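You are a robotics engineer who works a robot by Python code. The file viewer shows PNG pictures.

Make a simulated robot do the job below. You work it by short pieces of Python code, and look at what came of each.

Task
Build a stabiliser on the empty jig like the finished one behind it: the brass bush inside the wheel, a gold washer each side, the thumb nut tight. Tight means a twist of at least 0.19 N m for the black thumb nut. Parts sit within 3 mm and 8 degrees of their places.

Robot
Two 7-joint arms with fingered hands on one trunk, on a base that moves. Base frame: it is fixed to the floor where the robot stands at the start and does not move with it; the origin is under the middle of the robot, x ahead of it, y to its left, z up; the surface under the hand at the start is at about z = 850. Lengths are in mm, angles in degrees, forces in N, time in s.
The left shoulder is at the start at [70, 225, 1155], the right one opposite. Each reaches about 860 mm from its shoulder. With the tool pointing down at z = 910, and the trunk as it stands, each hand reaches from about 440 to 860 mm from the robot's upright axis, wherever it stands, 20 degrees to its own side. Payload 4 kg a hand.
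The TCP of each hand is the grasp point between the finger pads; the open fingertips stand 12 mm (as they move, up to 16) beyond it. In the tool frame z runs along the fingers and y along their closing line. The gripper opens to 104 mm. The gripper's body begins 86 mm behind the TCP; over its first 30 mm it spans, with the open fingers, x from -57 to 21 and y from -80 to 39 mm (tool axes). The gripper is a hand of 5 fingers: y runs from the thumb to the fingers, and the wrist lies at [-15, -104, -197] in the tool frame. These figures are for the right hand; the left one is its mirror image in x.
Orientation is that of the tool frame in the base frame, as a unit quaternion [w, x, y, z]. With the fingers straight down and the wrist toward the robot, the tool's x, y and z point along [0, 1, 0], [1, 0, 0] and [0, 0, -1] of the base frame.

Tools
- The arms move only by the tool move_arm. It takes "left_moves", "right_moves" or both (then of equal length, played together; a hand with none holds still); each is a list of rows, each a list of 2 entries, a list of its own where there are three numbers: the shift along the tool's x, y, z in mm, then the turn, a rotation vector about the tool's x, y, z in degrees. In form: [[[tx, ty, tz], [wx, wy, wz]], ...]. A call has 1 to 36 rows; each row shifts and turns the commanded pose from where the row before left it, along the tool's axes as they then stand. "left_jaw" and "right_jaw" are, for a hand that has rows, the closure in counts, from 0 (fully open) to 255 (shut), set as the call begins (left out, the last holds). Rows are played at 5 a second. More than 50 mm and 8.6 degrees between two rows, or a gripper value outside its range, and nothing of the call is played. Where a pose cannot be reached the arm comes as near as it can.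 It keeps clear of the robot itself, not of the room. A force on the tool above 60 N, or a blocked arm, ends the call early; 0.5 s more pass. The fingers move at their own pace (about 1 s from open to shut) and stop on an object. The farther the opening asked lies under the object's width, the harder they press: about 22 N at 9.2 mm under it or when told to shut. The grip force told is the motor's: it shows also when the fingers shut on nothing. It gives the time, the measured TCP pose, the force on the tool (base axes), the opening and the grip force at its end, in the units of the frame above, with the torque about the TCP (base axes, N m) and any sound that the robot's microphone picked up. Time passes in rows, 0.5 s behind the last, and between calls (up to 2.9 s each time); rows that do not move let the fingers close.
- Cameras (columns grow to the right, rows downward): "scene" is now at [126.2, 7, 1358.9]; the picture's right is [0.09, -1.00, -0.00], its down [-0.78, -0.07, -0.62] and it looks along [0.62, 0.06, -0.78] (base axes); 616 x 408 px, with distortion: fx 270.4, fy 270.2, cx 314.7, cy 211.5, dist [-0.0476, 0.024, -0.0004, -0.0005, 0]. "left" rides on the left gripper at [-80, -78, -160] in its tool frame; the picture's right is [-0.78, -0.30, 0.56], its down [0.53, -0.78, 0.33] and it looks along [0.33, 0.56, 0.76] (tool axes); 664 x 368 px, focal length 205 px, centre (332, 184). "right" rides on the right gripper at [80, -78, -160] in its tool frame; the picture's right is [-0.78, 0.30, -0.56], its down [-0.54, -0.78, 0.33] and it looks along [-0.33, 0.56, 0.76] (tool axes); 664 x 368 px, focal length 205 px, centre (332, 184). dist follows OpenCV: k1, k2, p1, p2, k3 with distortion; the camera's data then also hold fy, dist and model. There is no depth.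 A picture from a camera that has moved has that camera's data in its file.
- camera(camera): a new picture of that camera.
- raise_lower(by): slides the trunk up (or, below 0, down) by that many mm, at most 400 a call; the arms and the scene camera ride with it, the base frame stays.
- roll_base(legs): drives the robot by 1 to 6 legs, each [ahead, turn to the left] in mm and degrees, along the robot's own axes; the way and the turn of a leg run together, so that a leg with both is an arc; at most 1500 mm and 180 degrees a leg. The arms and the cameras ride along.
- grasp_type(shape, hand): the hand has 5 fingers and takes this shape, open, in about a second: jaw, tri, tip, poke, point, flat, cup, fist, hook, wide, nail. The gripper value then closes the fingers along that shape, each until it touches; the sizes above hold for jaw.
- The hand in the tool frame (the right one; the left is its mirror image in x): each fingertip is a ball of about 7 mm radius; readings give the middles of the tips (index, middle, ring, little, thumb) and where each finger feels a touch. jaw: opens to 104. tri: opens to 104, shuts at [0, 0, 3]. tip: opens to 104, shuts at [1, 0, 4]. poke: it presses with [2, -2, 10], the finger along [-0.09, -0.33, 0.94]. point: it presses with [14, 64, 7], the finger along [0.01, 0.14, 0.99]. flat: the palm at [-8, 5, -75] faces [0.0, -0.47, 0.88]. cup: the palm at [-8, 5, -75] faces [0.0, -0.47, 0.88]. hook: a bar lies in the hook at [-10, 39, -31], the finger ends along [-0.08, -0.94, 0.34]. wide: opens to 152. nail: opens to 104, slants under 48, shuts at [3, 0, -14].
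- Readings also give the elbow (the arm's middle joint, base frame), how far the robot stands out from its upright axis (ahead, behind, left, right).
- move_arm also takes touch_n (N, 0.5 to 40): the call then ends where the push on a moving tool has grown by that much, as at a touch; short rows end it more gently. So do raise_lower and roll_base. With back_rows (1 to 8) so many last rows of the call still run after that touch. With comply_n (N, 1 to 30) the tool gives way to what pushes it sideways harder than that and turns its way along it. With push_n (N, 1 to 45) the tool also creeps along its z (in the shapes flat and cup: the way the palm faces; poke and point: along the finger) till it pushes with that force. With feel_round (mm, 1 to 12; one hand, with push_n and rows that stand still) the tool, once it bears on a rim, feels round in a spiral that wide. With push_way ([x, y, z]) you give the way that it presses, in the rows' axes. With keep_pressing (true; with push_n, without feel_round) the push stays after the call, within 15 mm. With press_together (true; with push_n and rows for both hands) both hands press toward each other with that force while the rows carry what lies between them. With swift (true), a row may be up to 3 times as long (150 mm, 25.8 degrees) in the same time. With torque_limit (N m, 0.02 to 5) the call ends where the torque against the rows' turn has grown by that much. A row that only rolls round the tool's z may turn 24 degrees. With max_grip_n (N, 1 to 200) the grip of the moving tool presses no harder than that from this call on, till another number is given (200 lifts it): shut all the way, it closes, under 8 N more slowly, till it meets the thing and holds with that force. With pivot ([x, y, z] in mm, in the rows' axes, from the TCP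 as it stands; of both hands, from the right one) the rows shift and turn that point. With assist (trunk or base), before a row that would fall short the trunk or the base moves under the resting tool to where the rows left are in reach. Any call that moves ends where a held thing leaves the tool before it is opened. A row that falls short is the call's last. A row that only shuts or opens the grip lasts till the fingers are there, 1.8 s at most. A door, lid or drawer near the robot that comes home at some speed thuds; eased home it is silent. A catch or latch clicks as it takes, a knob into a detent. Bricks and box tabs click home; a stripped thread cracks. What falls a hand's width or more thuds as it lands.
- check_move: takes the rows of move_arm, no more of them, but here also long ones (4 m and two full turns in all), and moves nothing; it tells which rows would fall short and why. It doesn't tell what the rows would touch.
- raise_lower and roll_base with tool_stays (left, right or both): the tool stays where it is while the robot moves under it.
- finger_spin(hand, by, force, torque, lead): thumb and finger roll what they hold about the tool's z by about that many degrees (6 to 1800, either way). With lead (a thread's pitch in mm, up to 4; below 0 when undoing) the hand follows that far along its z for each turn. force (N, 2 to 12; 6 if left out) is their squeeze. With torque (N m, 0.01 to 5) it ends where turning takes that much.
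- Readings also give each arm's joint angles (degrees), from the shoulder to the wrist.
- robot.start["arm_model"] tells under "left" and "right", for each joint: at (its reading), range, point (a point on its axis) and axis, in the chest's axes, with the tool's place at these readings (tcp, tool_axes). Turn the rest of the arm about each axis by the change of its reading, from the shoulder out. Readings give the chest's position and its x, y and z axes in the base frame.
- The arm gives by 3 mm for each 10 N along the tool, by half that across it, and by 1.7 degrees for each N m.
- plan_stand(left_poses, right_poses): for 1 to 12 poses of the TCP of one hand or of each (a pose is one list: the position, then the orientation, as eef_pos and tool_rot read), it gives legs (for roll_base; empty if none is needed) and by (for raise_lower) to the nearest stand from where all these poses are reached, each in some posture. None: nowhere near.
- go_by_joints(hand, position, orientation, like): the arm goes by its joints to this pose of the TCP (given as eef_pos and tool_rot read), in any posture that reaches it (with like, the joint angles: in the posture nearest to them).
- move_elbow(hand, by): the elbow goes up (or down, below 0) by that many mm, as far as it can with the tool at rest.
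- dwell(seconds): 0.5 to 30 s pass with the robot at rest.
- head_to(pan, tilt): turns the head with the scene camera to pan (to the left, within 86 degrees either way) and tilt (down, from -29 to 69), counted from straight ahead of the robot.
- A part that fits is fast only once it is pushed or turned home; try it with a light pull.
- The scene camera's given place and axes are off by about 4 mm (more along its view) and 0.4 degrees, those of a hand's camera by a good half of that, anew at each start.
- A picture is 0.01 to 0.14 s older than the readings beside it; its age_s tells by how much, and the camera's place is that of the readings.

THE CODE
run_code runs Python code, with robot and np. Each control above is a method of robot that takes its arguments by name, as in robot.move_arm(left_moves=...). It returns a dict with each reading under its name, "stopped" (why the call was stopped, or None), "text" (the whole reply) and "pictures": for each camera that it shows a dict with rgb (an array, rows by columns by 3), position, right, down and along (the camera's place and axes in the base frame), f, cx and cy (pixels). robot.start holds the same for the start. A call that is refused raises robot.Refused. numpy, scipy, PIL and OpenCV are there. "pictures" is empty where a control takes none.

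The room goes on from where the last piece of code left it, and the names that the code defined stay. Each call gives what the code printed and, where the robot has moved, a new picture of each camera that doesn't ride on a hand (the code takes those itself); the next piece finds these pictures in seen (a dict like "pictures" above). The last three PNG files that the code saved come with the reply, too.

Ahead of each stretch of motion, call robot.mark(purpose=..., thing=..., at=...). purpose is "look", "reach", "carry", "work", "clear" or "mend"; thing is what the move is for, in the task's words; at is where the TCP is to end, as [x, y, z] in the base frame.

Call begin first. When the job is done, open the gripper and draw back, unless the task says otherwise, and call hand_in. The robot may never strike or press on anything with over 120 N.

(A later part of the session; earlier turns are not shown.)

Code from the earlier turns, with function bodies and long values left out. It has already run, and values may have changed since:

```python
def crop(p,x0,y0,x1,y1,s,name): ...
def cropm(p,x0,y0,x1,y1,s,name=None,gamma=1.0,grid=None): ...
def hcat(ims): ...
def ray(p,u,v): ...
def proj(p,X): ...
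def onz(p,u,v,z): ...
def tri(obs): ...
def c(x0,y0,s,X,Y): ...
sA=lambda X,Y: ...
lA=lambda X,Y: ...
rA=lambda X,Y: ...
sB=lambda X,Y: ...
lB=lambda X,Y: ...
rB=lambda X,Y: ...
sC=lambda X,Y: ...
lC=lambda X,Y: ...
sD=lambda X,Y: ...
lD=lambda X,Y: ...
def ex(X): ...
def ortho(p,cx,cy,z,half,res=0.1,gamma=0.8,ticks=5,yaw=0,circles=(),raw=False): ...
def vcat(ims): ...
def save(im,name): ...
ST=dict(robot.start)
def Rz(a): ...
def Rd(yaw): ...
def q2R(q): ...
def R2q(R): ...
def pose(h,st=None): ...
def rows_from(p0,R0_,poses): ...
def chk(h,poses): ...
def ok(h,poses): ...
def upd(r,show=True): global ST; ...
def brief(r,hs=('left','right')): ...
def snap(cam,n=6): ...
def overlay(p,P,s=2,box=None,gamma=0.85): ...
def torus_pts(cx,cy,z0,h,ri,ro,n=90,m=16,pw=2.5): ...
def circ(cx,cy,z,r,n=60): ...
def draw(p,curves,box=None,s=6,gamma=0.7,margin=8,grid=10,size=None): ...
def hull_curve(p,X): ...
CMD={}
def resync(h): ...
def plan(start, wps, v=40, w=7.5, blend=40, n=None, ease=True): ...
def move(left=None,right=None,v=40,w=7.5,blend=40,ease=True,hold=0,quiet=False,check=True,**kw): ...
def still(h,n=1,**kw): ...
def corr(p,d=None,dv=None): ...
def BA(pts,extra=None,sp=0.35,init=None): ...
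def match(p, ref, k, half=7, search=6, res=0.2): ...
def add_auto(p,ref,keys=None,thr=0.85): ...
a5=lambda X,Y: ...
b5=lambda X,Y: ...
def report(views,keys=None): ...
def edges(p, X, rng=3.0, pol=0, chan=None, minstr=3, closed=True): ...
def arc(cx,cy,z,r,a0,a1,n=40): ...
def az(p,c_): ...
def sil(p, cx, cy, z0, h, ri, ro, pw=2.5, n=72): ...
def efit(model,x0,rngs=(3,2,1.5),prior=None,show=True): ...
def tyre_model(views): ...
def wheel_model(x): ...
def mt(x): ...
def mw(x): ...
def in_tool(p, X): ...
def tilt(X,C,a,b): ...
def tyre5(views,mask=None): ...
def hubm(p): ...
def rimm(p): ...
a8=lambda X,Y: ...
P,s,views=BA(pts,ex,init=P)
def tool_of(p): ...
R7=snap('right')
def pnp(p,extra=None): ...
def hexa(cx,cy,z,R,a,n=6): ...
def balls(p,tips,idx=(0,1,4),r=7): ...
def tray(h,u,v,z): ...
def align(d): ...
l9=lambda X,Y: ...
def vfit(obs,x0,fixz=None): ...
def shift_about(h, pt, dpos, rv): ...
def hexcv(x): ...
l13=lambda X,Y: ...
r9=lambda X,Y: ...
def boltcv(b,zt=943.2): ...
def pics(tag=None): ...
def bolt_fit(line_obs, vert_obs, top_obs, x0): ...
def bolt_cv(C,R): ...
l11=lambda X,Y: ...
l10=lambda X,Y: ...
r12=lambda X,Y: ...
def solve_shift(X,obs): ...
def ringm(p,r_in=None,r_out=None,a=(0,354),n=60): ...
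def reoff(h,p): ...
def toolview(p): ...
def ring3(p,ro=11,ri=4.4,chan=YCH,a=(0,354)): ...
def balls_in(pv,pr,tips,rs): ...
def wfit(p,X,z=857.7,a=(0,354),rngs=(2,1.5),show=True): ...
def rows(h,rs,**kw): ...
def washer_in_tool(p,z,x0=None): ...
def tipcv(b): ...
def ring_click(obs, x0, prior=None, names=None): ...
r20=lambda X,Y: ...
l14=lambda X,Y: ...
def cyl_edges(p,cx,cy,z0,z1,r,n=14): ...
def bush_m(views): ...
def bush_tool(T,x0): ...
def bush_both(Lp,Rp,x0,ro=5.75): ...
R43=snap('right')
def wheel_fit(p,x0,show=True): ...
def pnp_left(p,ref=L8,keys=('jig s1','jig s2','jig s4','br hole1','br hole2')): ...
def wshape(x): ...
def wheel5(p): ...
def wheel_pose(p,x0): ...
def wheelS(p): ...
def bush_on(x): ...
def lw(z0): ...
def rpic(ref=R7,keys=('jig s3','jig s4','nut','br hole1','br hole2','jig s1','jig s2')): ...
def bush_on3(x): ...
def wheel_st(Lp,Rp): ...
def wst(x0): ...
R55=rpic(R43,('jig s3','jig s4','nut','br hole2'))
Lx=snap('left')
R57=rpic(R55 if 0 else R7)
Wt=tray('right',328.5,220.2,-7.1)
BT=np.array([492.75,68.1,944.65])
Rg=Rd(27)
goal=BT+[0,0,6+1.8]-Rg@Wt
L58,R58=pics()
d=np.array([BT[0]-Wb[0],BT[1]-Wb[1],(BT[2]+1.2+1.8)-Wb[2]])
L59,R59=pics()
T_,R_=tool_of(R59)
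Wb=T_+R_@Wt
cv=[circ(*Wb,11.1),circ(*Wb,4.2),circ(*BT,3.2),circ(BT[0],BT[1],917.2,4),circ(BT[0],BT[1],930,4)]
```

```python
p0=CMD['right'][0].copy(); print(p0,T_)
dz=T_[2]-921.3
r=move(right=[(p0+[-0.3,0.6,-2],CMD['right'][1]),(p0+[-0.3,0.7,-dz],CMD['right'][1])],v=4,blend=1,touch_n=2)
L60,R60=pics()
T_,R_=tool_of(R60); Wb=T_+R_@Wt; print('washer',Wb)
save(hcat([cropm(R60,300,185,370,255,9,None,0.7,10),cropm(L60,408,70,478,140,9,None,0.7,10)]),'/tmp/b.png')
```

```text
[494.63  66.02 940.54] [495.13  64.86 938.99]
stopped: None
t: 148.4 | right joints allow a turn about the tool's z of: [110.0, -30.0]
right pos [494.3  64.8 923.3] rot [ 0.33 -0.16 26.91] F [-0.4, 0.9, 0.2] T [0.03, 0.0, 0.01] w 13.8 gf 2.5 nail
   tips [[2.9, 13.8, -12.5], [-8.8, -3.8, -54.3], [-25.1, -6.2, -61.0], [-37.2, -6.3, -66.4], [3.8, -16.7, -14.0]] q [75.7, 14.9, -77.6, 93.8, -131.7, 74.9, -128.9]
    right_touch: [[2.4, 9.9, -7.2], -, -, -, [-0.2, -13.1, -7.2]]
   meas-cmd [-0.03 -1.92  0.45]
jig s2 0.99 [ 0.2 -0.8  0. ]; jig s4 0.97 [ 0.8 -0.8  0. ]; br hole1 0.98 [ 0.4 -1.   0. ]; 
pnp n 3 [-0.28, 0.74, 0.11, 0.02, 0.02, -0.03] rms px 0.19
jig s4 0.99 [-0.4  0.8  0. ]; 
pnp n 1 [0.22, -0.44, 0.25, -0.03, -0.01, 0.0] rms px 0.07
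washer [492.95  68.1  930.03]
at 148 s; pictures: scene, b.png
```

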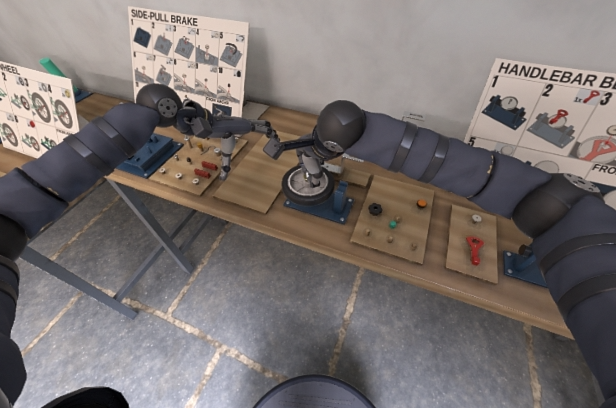

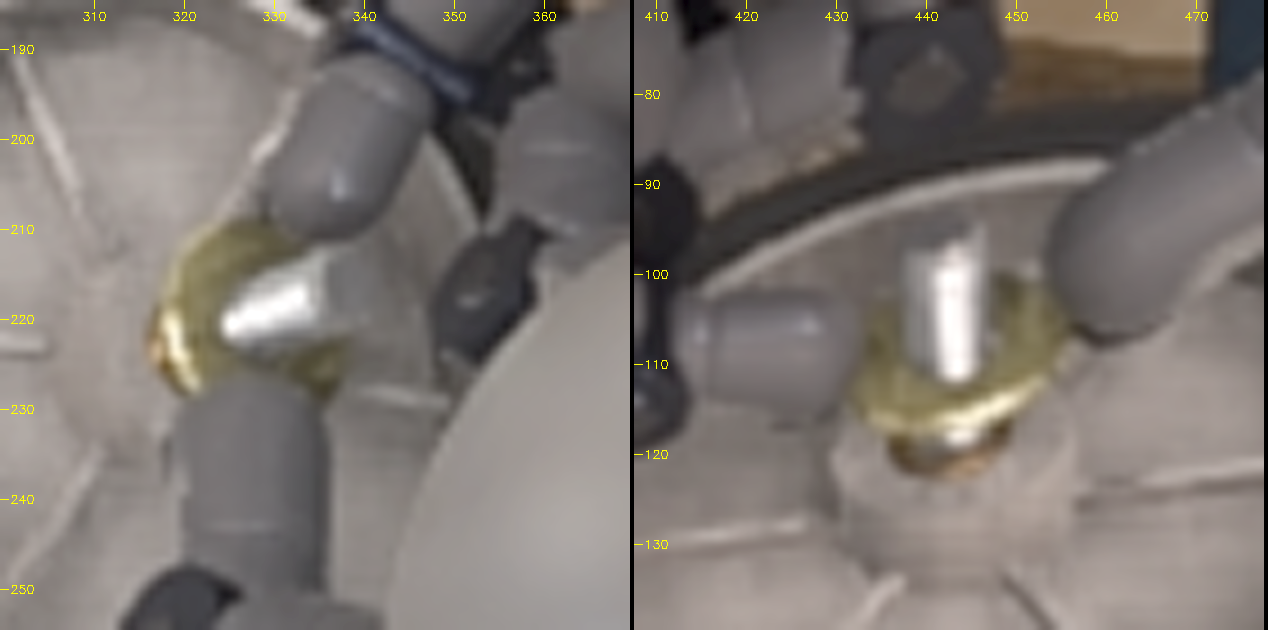

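```python
save(overlay(R57,P,4,(30,0,360,150)),'/tmp/a.png'); save(overlay(R60,P,2),'/tmp/b.png'); save(overlay(R43,P,2),'/tmp/c.png')
```

```text
at 148 s; pictures: a.png, b.png, c.png
```

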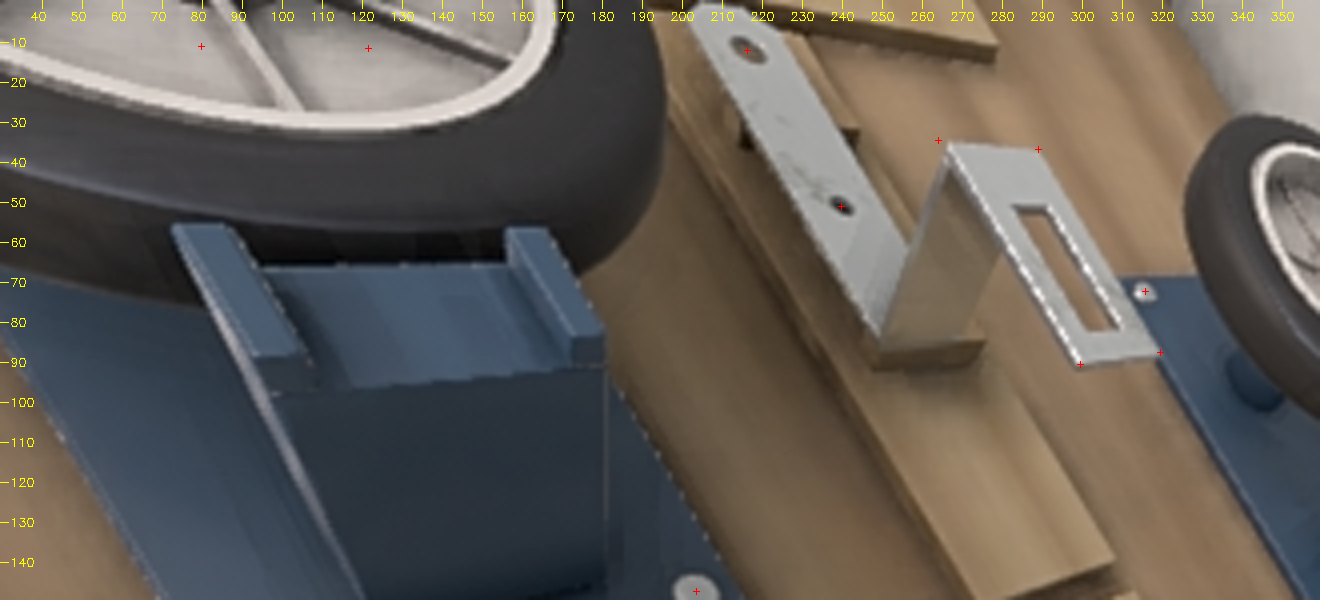

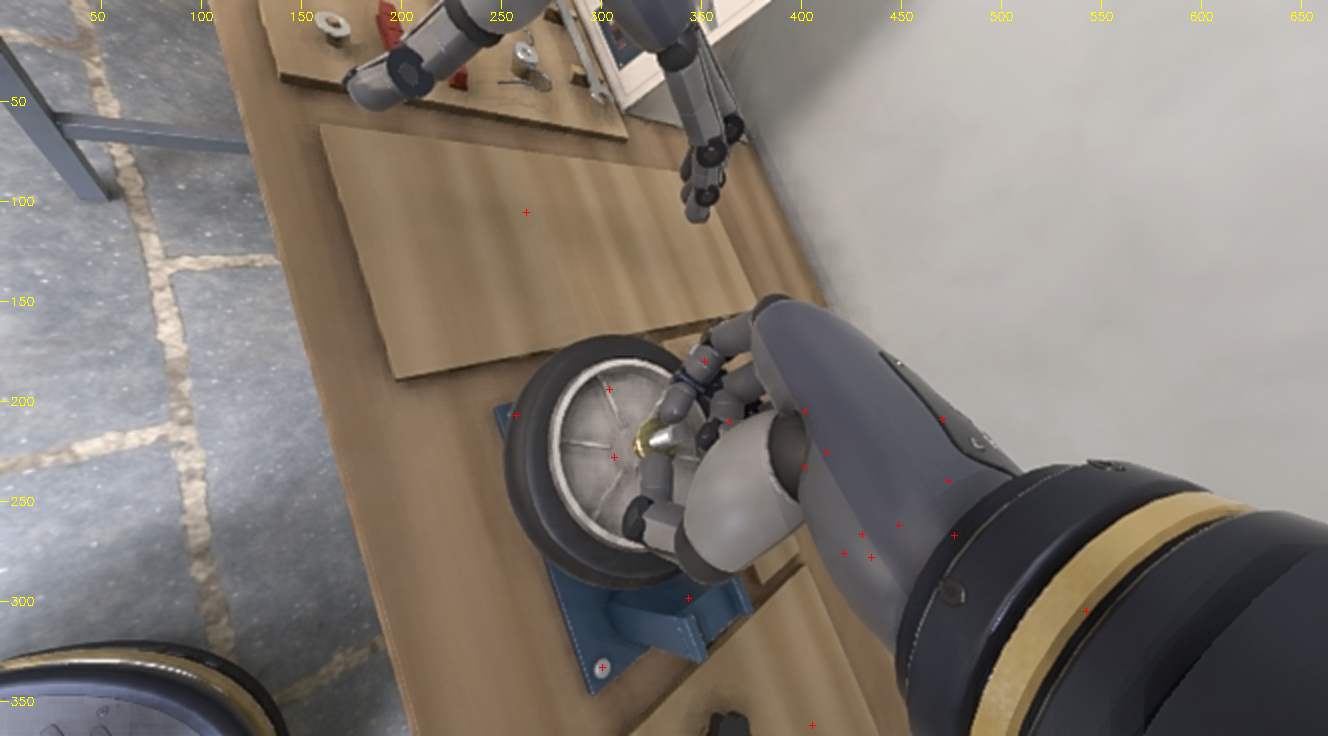

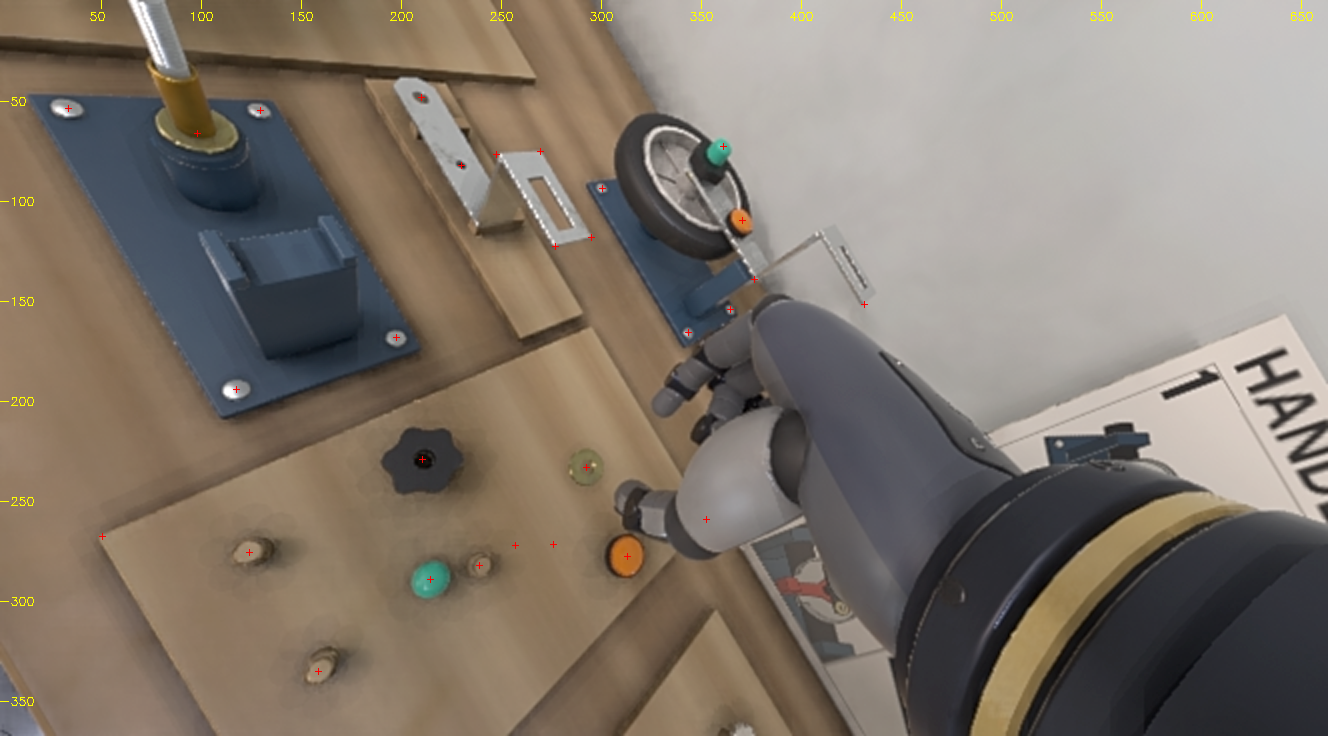

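```python
az=np.degrees(np.arctan2(*(P['jig s4']-P['jig s2'])[[1,0]])); az2=np.degrees(np.arctan2(*(P['jig s3']-P['jig s1'])[[1,0]])); print(az,az2)
AZ=(az+az2)/2
U=np.array([np.cos(np.radians(AZ)),np.sin(np.radians(AZ)),0]); N=np.array([-U[1],U[0],0]); print(U,N)
O=np.array([BT[0],BT[1],0])
def J(u,n,z): return O+u*U+n*N+[0,0,z]
def toJ(X): X=np.array(X,float)-O; return np.array([X@U,X@N,X[2]])
cc=lambda X,Y:c(30,0,4,X,Y)
for nm,(X,Y) in dict(a=(173,225),b=(225,224),c_=(305,354),d=(252,358),e=(506,229),f=(546,228),g=(604,335),h=(572,336)).items():
    print(nm,[np.round(toJ(onz(corr(R57),*cc(X,Y),z)),1).tolist() for z in (924,926)])
for nm,(X,Y) in dict(a=(260,268),b=(508,264),c_=(572,366),d=(320,391)).items():
    print(nm,[np.round(toJ(onz(corr(R57),*cc(X,Y),z)),1).tolist() for z in (918,920)])
pnp_left(Lx,keys=('jig s2','jig s4','br hole1','br hole2'))
save(cropm(Lx,455,35,545,100,12,None,0.6,10),'/tmp/a.png')
save(cropm(Lx,340,30,440,160,8,None,0.8,10),'/tmp/b.png')
save(cropm(R57,190,0,330,110,9,None,0.9,10),'/tmp/c.png')
```

```text
-106.10094566212715 -105.9886981557082
[-0.28 -0.96  0.  ] [ 0.96 -0.28  0.  ]
a [[68.2, -16.9, 924.0], [70.1, -17.0, 926.0]]
b [[68.0, -12.7, 924.0], [69.9, -12.9, 926.0]]
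c_ [[85.9, -12.5, 924.0], [87.5, -12.7, 926.0]]
d [[86.0, -17.0, 924.0], [87.6, -17.1, 926.0]]
e [[68.4, 14.6, 924.0], [70.3, 13.9, 926.0]]
f [[68.1, 19.4, 924.0], [70.0, 18.7, 926.0]]
g [[86.0, 18.6, 924.0], [87.6, 17.9, 926.0]]
h [[85.8, 14.7, 924.0], [87.4, 14.1, 926.0]]
a [[68.7, -11.4, 918.0], [70.5, -11.6, 920.0]]
b [[68.6, 14.2, 918.0], [70.4, 13.6, 920.0]]
c_ [[85.9, 14.5, 918.0], [87.4, 13.9, 920.0]]
d [[86.4, -12.6, 918.0], [87.9, -12.8, 920.0]]
jig s2 0.99 [ 0.4 -0.8  0. ]; jig s4 0.97 [ 0.6 -0.8  0. ]; br hole1 0.99 [ 0.4 -0.8  0. ]; br hole2 0.89 [ 0.4 -1.   0. ]; 
pnp n 4 [-0.33, 0.68, 0.05, 0.02, 0.02, -0.01] rms px 0.08
at 148 s; pictures: a.png, b.png, c.png
```

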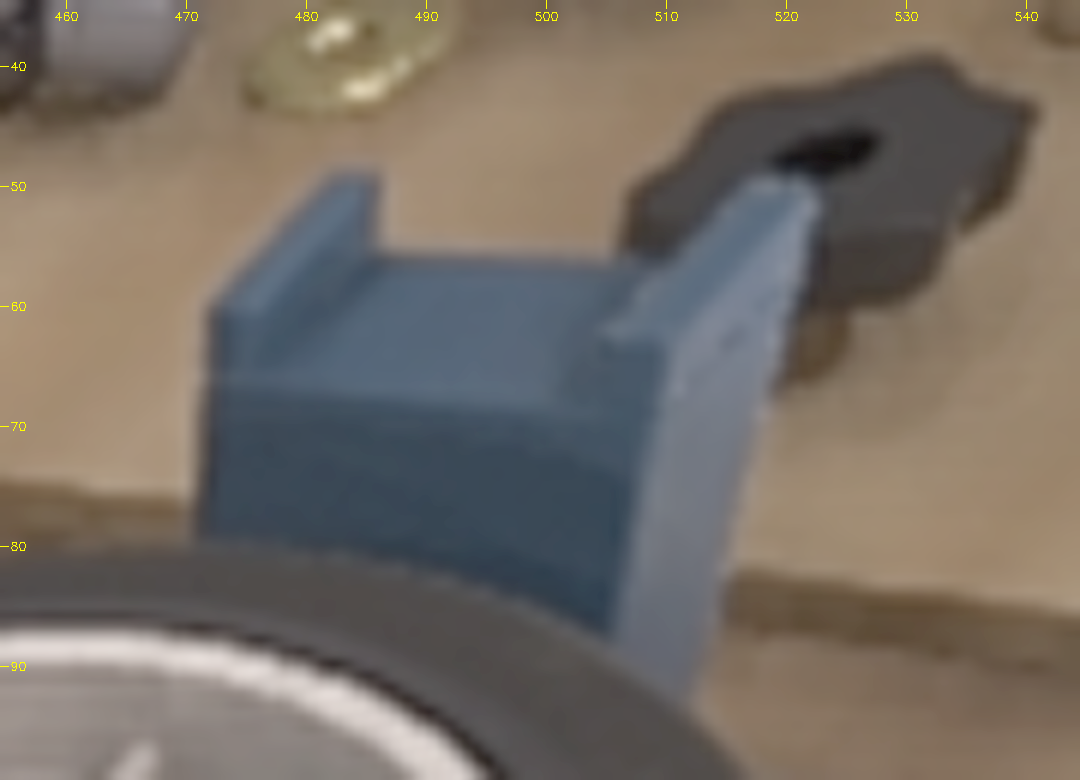

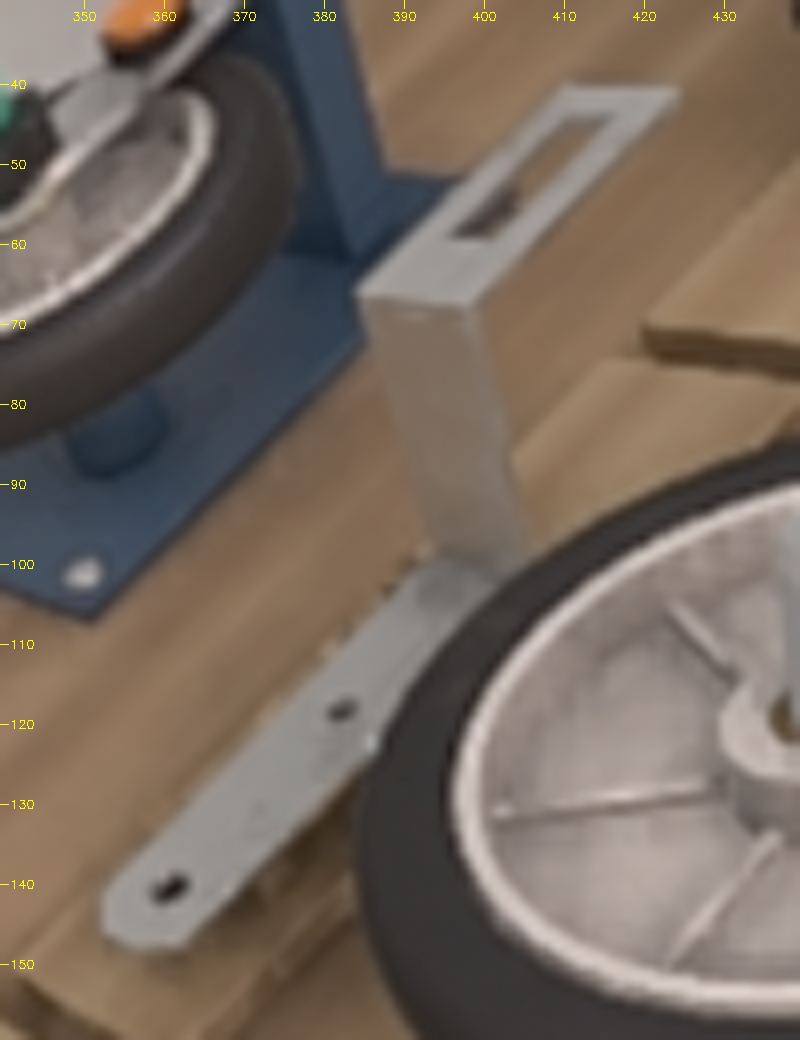

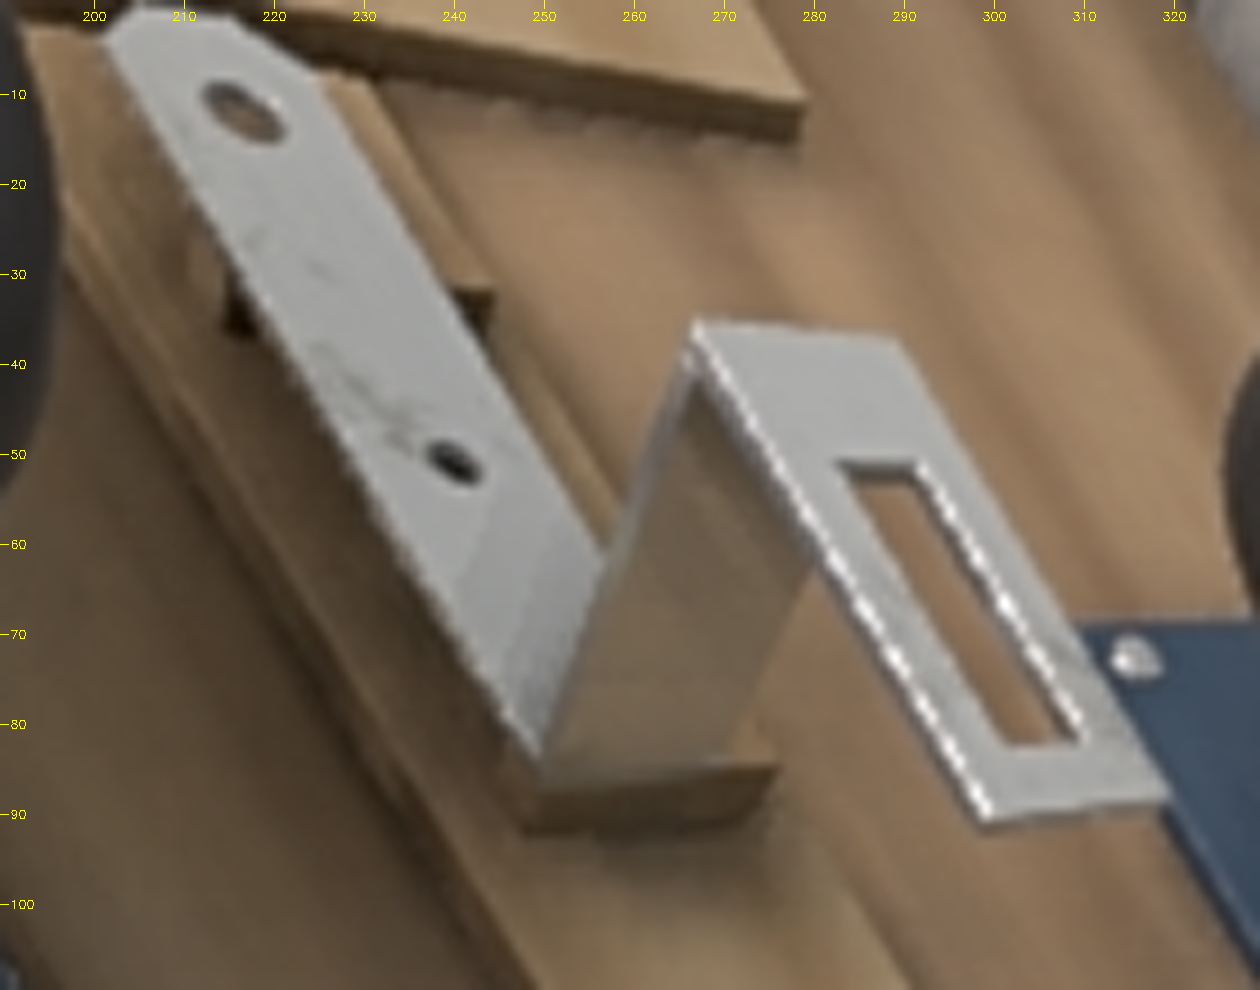

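```python
qL,qR=corr(Lx),corr(R57)
cl=lambda X,Y:c(455,35,12,X,Y); cr=lambda X,Y:c(30,0,4,X,Y)
pairs={'far lip outer, u small':((212,310),(546,228)),'far lip outer, u big':((336,172),(604,335)),'far lip inner u big':((382,172),(572,336)),'near lip inner u small':((605,335),(225,224)),'near lip outer u small':((668,342),(173,225)),'near lip outer u big':((816,180),(252,358)),'near lip inner u big':((755,178),(305,354)),'floor far u big':((378,255),(572,366)),'floor far, u small':((255,380),(508,264))}
for k,(a,b) in pairs.items():
    X,e=tri([(qL,*cl(*a)),(qR,*cr(*b))]); print(k,np.round(toJ(X),1),e)
cl=lambda X,Y:c(340,30,8,X,Y); cr=lambda X,Y:c(190,0,9,X,Y)
H1=P['br hole1'].copy(); 
def toB(X): X=np.array(X,float)-[H1[0],H1[1],0]; return np.array([X@U,X@N,X[2]])
pairs={'top riser far':((357,291),(897,341)),'top riser near':((468,298),(697,320)),'top end far':((566,86),(1170,793)),'top end near':((683,88),(987,815)),'slot far small':((448,238),(920,461)),'slot near small':((492,238),(833,458)),'slot far big':((572,113),(1085,742)),'slot near big':((618,113),(998,745)),'hole1':((170,887),(244,113)),'hole2':((341,711),(454,462))}
for k,(a,b) in pairs.items():
    X,e=tri([(qL,*cl(*a)),(qR,*cr(*b))]); print(k,np.round(toB(X),1),e)
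for k,a in {'low riser near':(542,770),'edge near':(350,455),'edge near0':(103,42),'edge far':(605,552),'edge far0':(320,82)}.items(): print(k,np.round(toB(onz(qR,*cr(*a),870)),1))
```

```text
far lip outer, u small [ 70.4  18.3 926.1] [[-0.9, -0.6], [-0.4, 0.4]]
far lip outer, u big [ 87.6  17.9 926. ] [[-0.1, -0.1], [-0.1, 0.1]]
far lip inner u big [ 87.5  14.  926.1] [[-0.1, -0.1], [-0.0, 0.0]]
near lip inner u small [ 70.  -12.9 926.1] [[0.0, 0.0], [0.0, -0.0]]
near lip outer u small [ 70.1 -17.  925.9] [[-0.1, -0.1], [-0.1, 0.1]]
near lip outer u big [ 87.9 -17.1 926.4] [[-0.1, -0.0], [-0.0, 0.0]]
near lip inner u big [ 88.  -12.8 926.5] [[-0.3, -0.2], [-0.1, 0.1]]
floor far u big [ 87.1  13.9 919.4] [[-0.6, -0.3], [-0.3, 0.2]]
floor far, u small [ 70.2  13.6 919.7] [[-0.3, -0.2], [-0.1, 0.1]]
top riser far [ 87.8  12.1 925.2] [[0.0, 0.0], [0.0, -0.0]]
top riser near [ 88.5 -11.7 926.1] [[-0.1, -0.1], [-0.1, 0.1]]
top end far [140.4  11.6 925.4] [[-0.3, -0.2], [-0.2, 0.1]]
top end near [140.2 -12.1 925.4] [[-0.2, -0.2], [-0.1, 0.1]]
slot far small [102.3   5.1 925.4] [[-0.4, -0.3], [-0.2, 0.2]]
slot near small [102.4  -5.1 925.7] [[0.1, 0.1], [0.0, -0.0]]
slot far big [133.8   4.9 925.3] [[-0.2, -0.2], [-0.1, 0.1]]
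slot near big [133.2  -5.6 925.4] [[0.2, 0.2], [0.1, -0.1]]
hole1 [  0.5  -0.2 869.8] [[-0.0, -0.0], [-0.0, 0.0]]
hole2 [ 48.2  -0.  869.5] [[-0.0, -0.0], [-0.0, 0.0]]
low riser near [ 89.8 -12.3 870. ]
edge near [ 48.2 -12.6 870. ]
edge near0 [ -6.5 -12.4 870. ]
edge far [ 61.1  12.3 870. ]
edge far0 [ -5.9  12.1 870. ]
at 148 s; pictures: none, as the robot has not moved
```

```python
def B(u,n,z): return np.array([H1[0],H1[1],0])+u*U+n*N+[0,0,z]
YB=AZ+90; RB=Rd(YB); print(YB,RB[:,0],U)
reoff('right',R60)
p0=CMD['right'][0].copy()
robot.mark(purpose='clear',thing='second gold washer',at=[494,65,975])
r=move(right=[(p0+[0,0,-1.5],CMD['right'][1])],v=2,hold=2,right_jaw=170)
L61=snap('left')
robot.mark(purpose='reach',thing='bracket',at=B(98.5,0,926).tolist())
r=move(right=[(p0+[0,0,50],Rd(27)),(B(98.5,-3,972),RB)],v=35,blend=15)
r=upd(robot.grasp_type(shape='jaw',hand='right')); brief(r,['right'])
L62,R62=snap('left'),rpic(R43,keys=('jig s3','jig s4','br hole1','br hole2','jig s1','jig s2','nut'))
pnp_left(L62)
save(overlay(R62,P,2),'/tmp/a.png'); save(hcat([cropm(L61,408,70,478,140,9,None,0.7,10),cropm(L62,408,70,478,140,9,None,0.7,10)]),'/tmp/b.png')
```

```text
-16.04482190891767 [0.28 0.96 0.  ] [-0.28 -0.96  0.  ]
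tool [494.84  66.03 922.93] reading [494.3  64.8 923.3] rot err [ 0.25 -0.02 -0.08]
stopped: None
t: 150.2 | right joints allow a turn about the tool's z of: [110.0, -30.0]
right pos [492.7  65.1 921.9] rot [ 0.33 -0.16 26.91] F [0.0, 0.5, 0.4] T [0.03, 0.0, 0.03] w 34.7 gf 0.1 nail
   tips [[2.4, 25.5, -14.6], [-8.9, -3.5, -47.4], [-25.0, -7.0, -54.4], [-36.5, -7.9, -61.8], [2.4, -25.0, -14.6]] q [75.6, 14.9, -77.8, 94.0, -131.9, 74.9, -128.7]
    right_mean force: [-0.19, -0.11, -0.38]
   meas-cmd [-2.14 -0.93  0.47]
stopped: None
t: 152.5 | right joints allow a turn about the tool's z of: [70.0, -60.0]
right pos [578.2 -17.1 972.6] rot [  0.24  -0.08 -16.1 ] F [-0.2, -0.7, -0.5] T [0.02, 0.0, 0.03] w 34.7 gf 0.0 nail
   tips [[2.4, 25.5, -14.6], [-8.9, -3.5, -47.4], [-25.0, -7.0, -54.4], [-36.5, -7.9, -61.8], [2.4, -25.0, -14.6]] q [82.4, 11.7, -75.5, 78.7, -136.6, 93.4, -103.4]
   meas-cmd [-0.54  0.65  0.6 ]
t: 153.4
right pos [578.1 -17.2 972.5] rot [  0.24  -0.08 -16.1 ] F [-1.0, 0.4, 0.1] T [0.02, -0.03, 0.01] w 93.8 gf 0.0 jaw
   tips [[6.2, 56.3, 4.4], [-11.4, 54.9, 3.5], [-27.8, 54.5, 2.7], [-43.5, 47.2, -13.9], [1.2, -58.2, 1.9]] q [82.4, 11.7, -75.6, 78.7, -136.7, 93.4, -103.4]
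jig s3 0.98 [0.8 0.  0. ]; br hole1 0.97 [ 0.4 -0.4  0. ]; br hole2 0.99 [ 0.2 -0.4  0. ]; nut 0.88 [1.2 0.4 0. ]; 
pnp n 4 [-0.52, 0.4, 0.94, 0.0, 0.03, -0.01] rms px 0.13
jig s2 0.99 [ 0.2 -0.8  0. ]; jig s4 0.97 [ 0.8 -0.8  0. ]; br hole1 0.98 [ 0.4 -1.   0. ]; br hole2 0.89 [ 0.2 -1.   0. ]; 
pnp n 4 [-0.26, 0.81, 0.15, 0.02, 0.02, -0.01] rms px 0.19
at 162 s; pictures: scene, a.png, b.png
```

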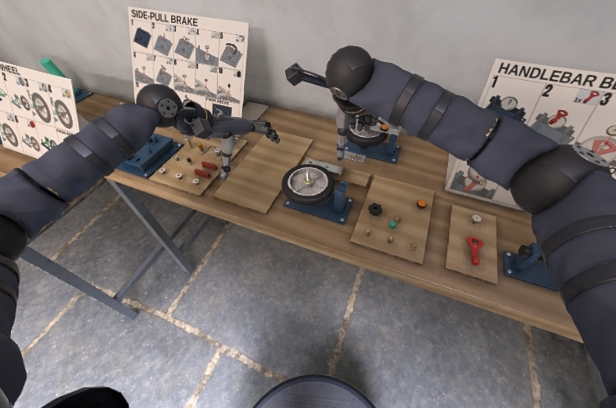

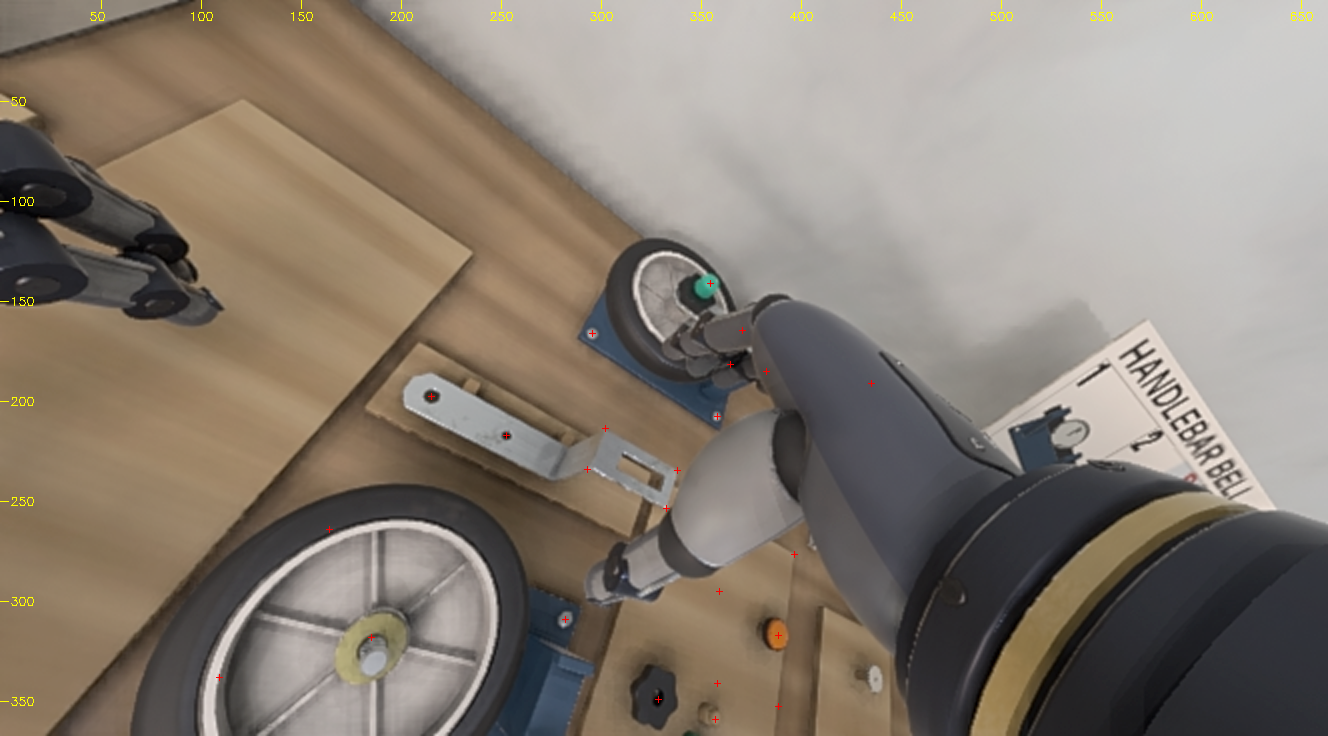

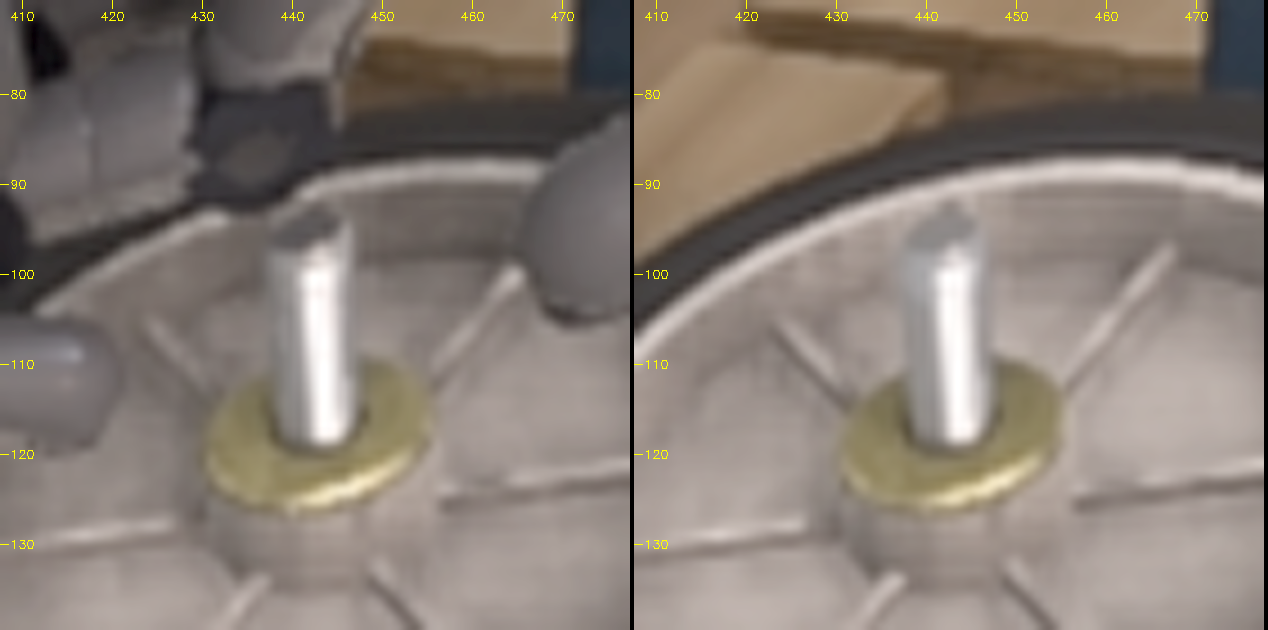

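```python
reoff('right',R62)
def brk(n_=8):
    seg=lambda a,b,k=12:np.linspace(a,b,k)
    top=np.vstack([seg([88,-12,55],[140.3,-12,55]),seg([140.3,-12,55],[140.3,12,55],6),seg([140.3,12,55],[88,12,55]),seg([88,12,55],[88,-12,55],6)])
    low=np.vstack([seg([-6,-12,0],[88,-12,0],20),seg([88,-12,0],[88,12,0],6),seg([88,12,0],[-6,12,0],20)])
    return [top,low,circ(0,0,0,4.3,20),circ(48.1,0,0,3,16)]
MB=np.array([U,N,[0,0,1]]).T
def brk_at(H,M=MB): return [H+cv@M.T for cv in brk()]
HB=B(0,0,870.4)
r=move(right=[(B(98.5,0.3,926.3),RB)],v=15,right_jaw=168,touch_n=3)
L63,R63=snap('left'),rpic(R62,keys=('jig s3','br hole1','br hole2','nut'))
pnp_left(L63)
T_,R_=tool_of(R63); print(toB(T_))
tips=ST['right_fingertips']
for t in tips: print(np.round(toB(T_+R_@np.array(t)),1))
save(draw(R63,brk_at(HB)+balls(R63,tips,(0,1,2,4)),(190,150,400,280),6),'/tmp/a.png')
def ballsw(p,T_,R_,tips,idx,r=7):
    o=corr(p)['position']; out=[]
    for i in idx:
        C=T_+R_@np.array(tips[i]); d=C-o; d/=np.linalg.norm(d); a=np.cross(d,[0,0,1]); a/=np.linalg.norm(a); b=np.cross(d,a)
        t=np.linspace(0,2*np.pi,30,endpoint=False); out.append(C+r*(np.outer(np.cos(t),a)+np.outer(np.sin(t),b)))
    return out
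save(draw(L63,brk_at(HB)+ballsw(L63,T_,R_,tips,(0,1,2,4)),(340,10,450,160),7),'/tmp/b.png')
```

```text
tool [578.85 -16.7  970.95] reading [578.1 -17.2 972.5] rot err [ 0.27 -0.2  -0.13]
stopped: None
t: 167.0 | right joints allow a turn about the tool's z of: [70.0, -60.0]
right pos [581.8 -20.1 928.4] rot [  0.08  -0.08 -16.1 ] F [-0.3, 0.3, -0.3] T [0.03, 0.01, 0.04] w 35.8 gf 0.1 jaw
   tips [[6.0, 25.2, 3.8], [-11.5, 24.9, 3.8], [-27.9, 25.2, -0.4], [-42.7, 28.4, -12.5], [0.0, -24.8, 3.0]] q [78.9, 12.2, -78.3, 77.8, -139.1, 89.2, -101.9]
   meas-cmd [-0.11 -1.44  2.1 ]
jig s3 0.98 [ 1.  -0.8  0. ]; br hole1 0.98 [ 1.  -0.2  0. ]; br hole2 0.99 [ 0.6 -0.4  0. ]; 
pnp n 3 [-0.71, 0.29, -0.18, 0.02, 0.03, -0.04] rms px 0.19
jig s2 0.99 [ 0.2 -1.   0. ]; jig s4 0.97 [ 0.8 -1.   0. ]; br hole1 0.97 [ 0.4 -1.2  0. ]; br hole2 0.89 [ 0.4 -1.2  0. ]; 
pnp n 4 [-0.26, 0.95, 0.11, 0.02, 0.03, -0.02] rms px 0.18
[ 98.44   1.39 926.55]
[ 92.4  26.6 922.8]
[109.9  26.3 922.7]
[126.4  26.6 926.9]
[141.2  29.8 938.9]
[ 98.4 -23.4 923.5]
at 167 s; pictures: scene, a.png, b.png
```

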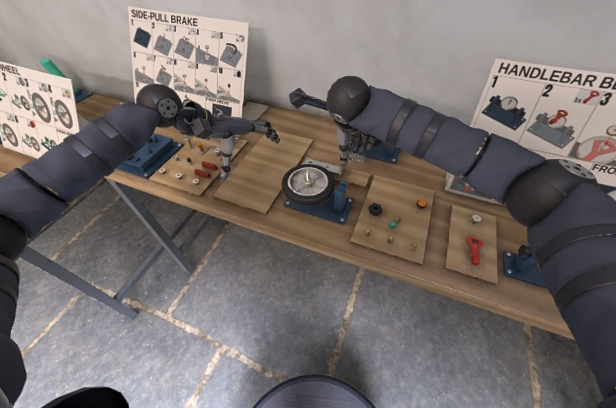

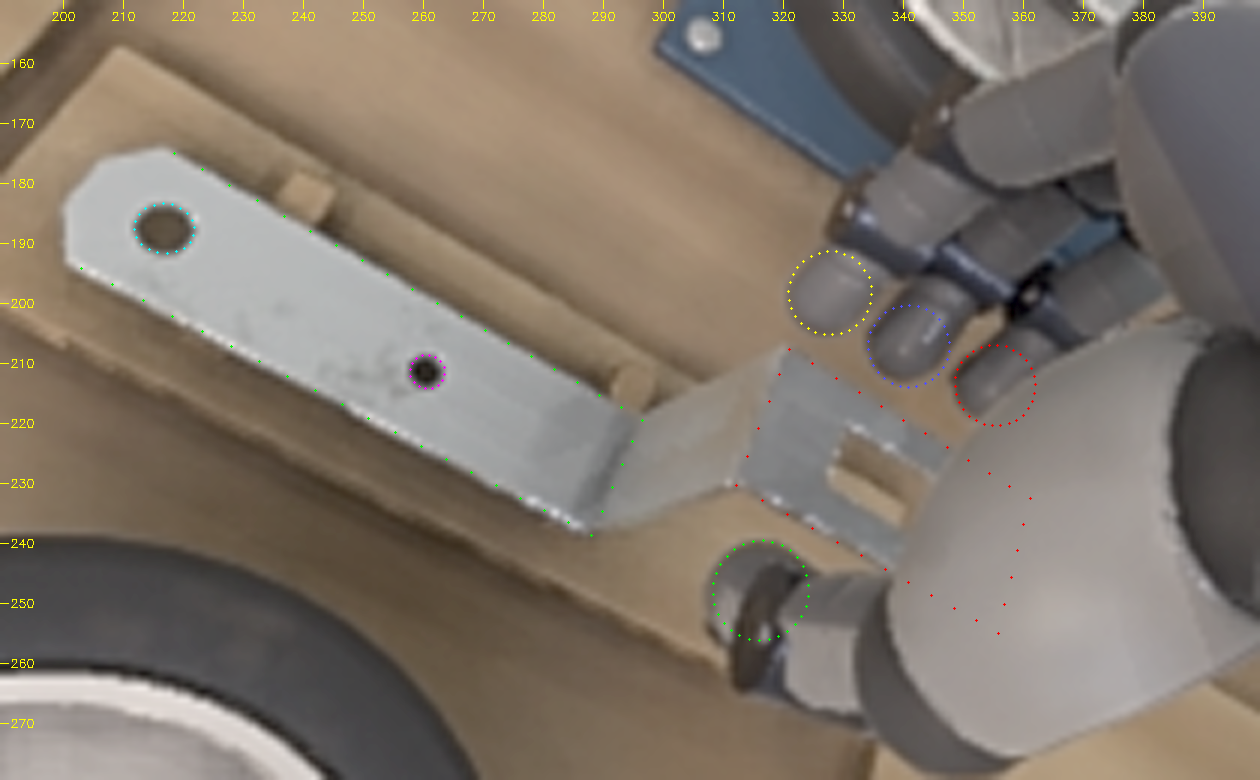

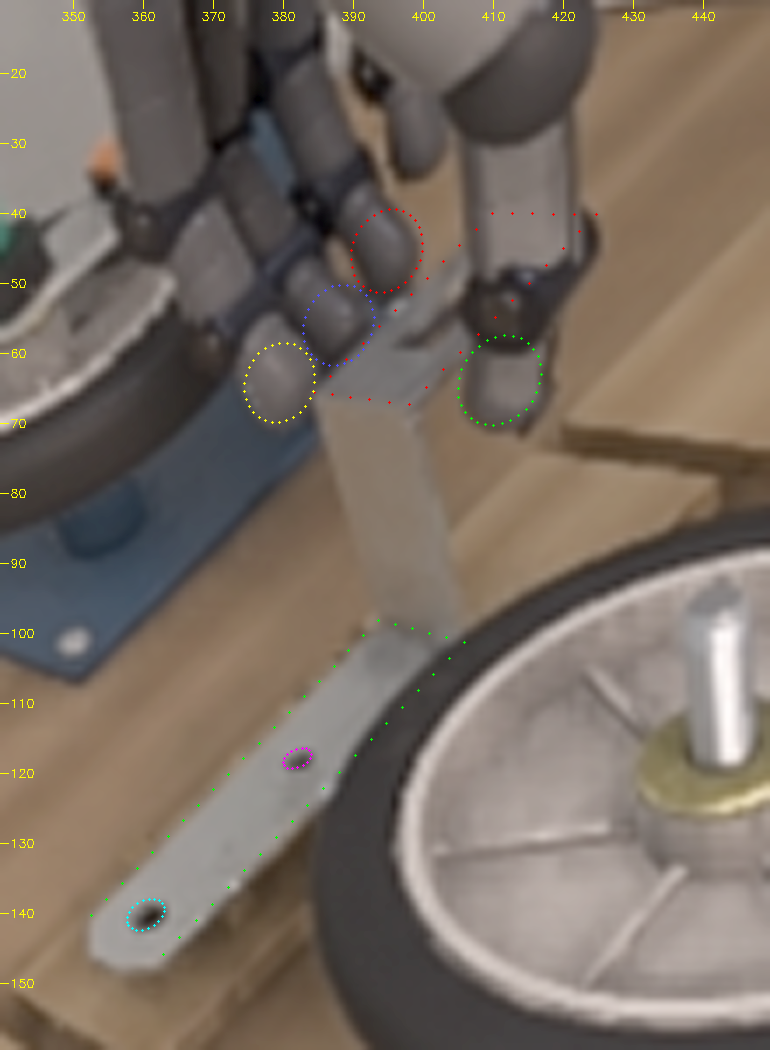

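```python
reoff('right',R63)
r=move(right=[(B(98.5,0.1,926.4),RB)],v=2,hold=4,right_jaw=212,max_grip_n=16)
L64,R64=snap('left'),rpic(R63,keys=('jig s3','nut'))
pnp_left(L64,keys=('jig s2','jig s4'))
T_,R_=tool_of(R64); print(toB(T_))
tips=ST['right_fingertips']
for t in tips: print(np.round(toB(T_+R_@np.array(t)),1))
save(draw(R64,brk_at(HB),(190,150,400,280),6),'/tmp/a.png')
save(draw(L64,brk_at(HB),(340,10,450,160),7),'/tmp/b.png')
```

```text
tool [582.98 -18.9  926.55] reading [581.8 -20.1 928.4] rot err [ 0.21 -0.1  -0.03]
stopped: None
t: 168.4 | right joints allow a turn about the tool's z of: [70.0, -60.0]
right pos [578.5 -19.  929.6] rot [  0.08  -0.08 -16.1 ] F [0.5, 0.2, 0.7] T [0.03, -0.01, 0.04] w 20.9 gf 10.3 jaw
   tips [[5.7, 17.1, 3.6], [-11.0, 16.4, 3.2], [-28.1, 15.4, -0.5], [-42.1, 15.1, -11.6], [1.7, -17.4, 3.7]] q [77.7, 12.0, -76.9, 78.2, -140.5, 90.0, -102.3]
    right_mean force: [0.06, -0.09, 0.08]
    right_touch: [[6.9, 12.9, 4.2], [-10.7, 11.5, 2.3], [-26.1, 9.3, 1.6], -, [0.7, -11.0, 3.4]]
   meas-cmd [-3.22 -0.4   3.2 ]
jig s3 0.99 [-0.6 -0.2  0. ]; 
pnp n 1 [0.43, 0.09, -0.09, 0.01, -0.02, 0.01] rms px 0.05
jig s2 0.99 [ 0.4 -1.   0. ]; jig s4 0.97 [ 0.6 -0.8  0. ]; 
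pnp n 2 [-0.33, 0.7, -0.01, 0.02, 0.02, -0.02] rms px 0.12
[ 97.96  -1.03 927.61]
[ 92.2  16.1 924.1]
[108.9  15.4 924.4]
[126.1  14.4 928. ]
[140.1  14.1 939. ]
[ 96.2 -18.4 923.9]
at 168 s; pictures: scene, a.png, b.png
```

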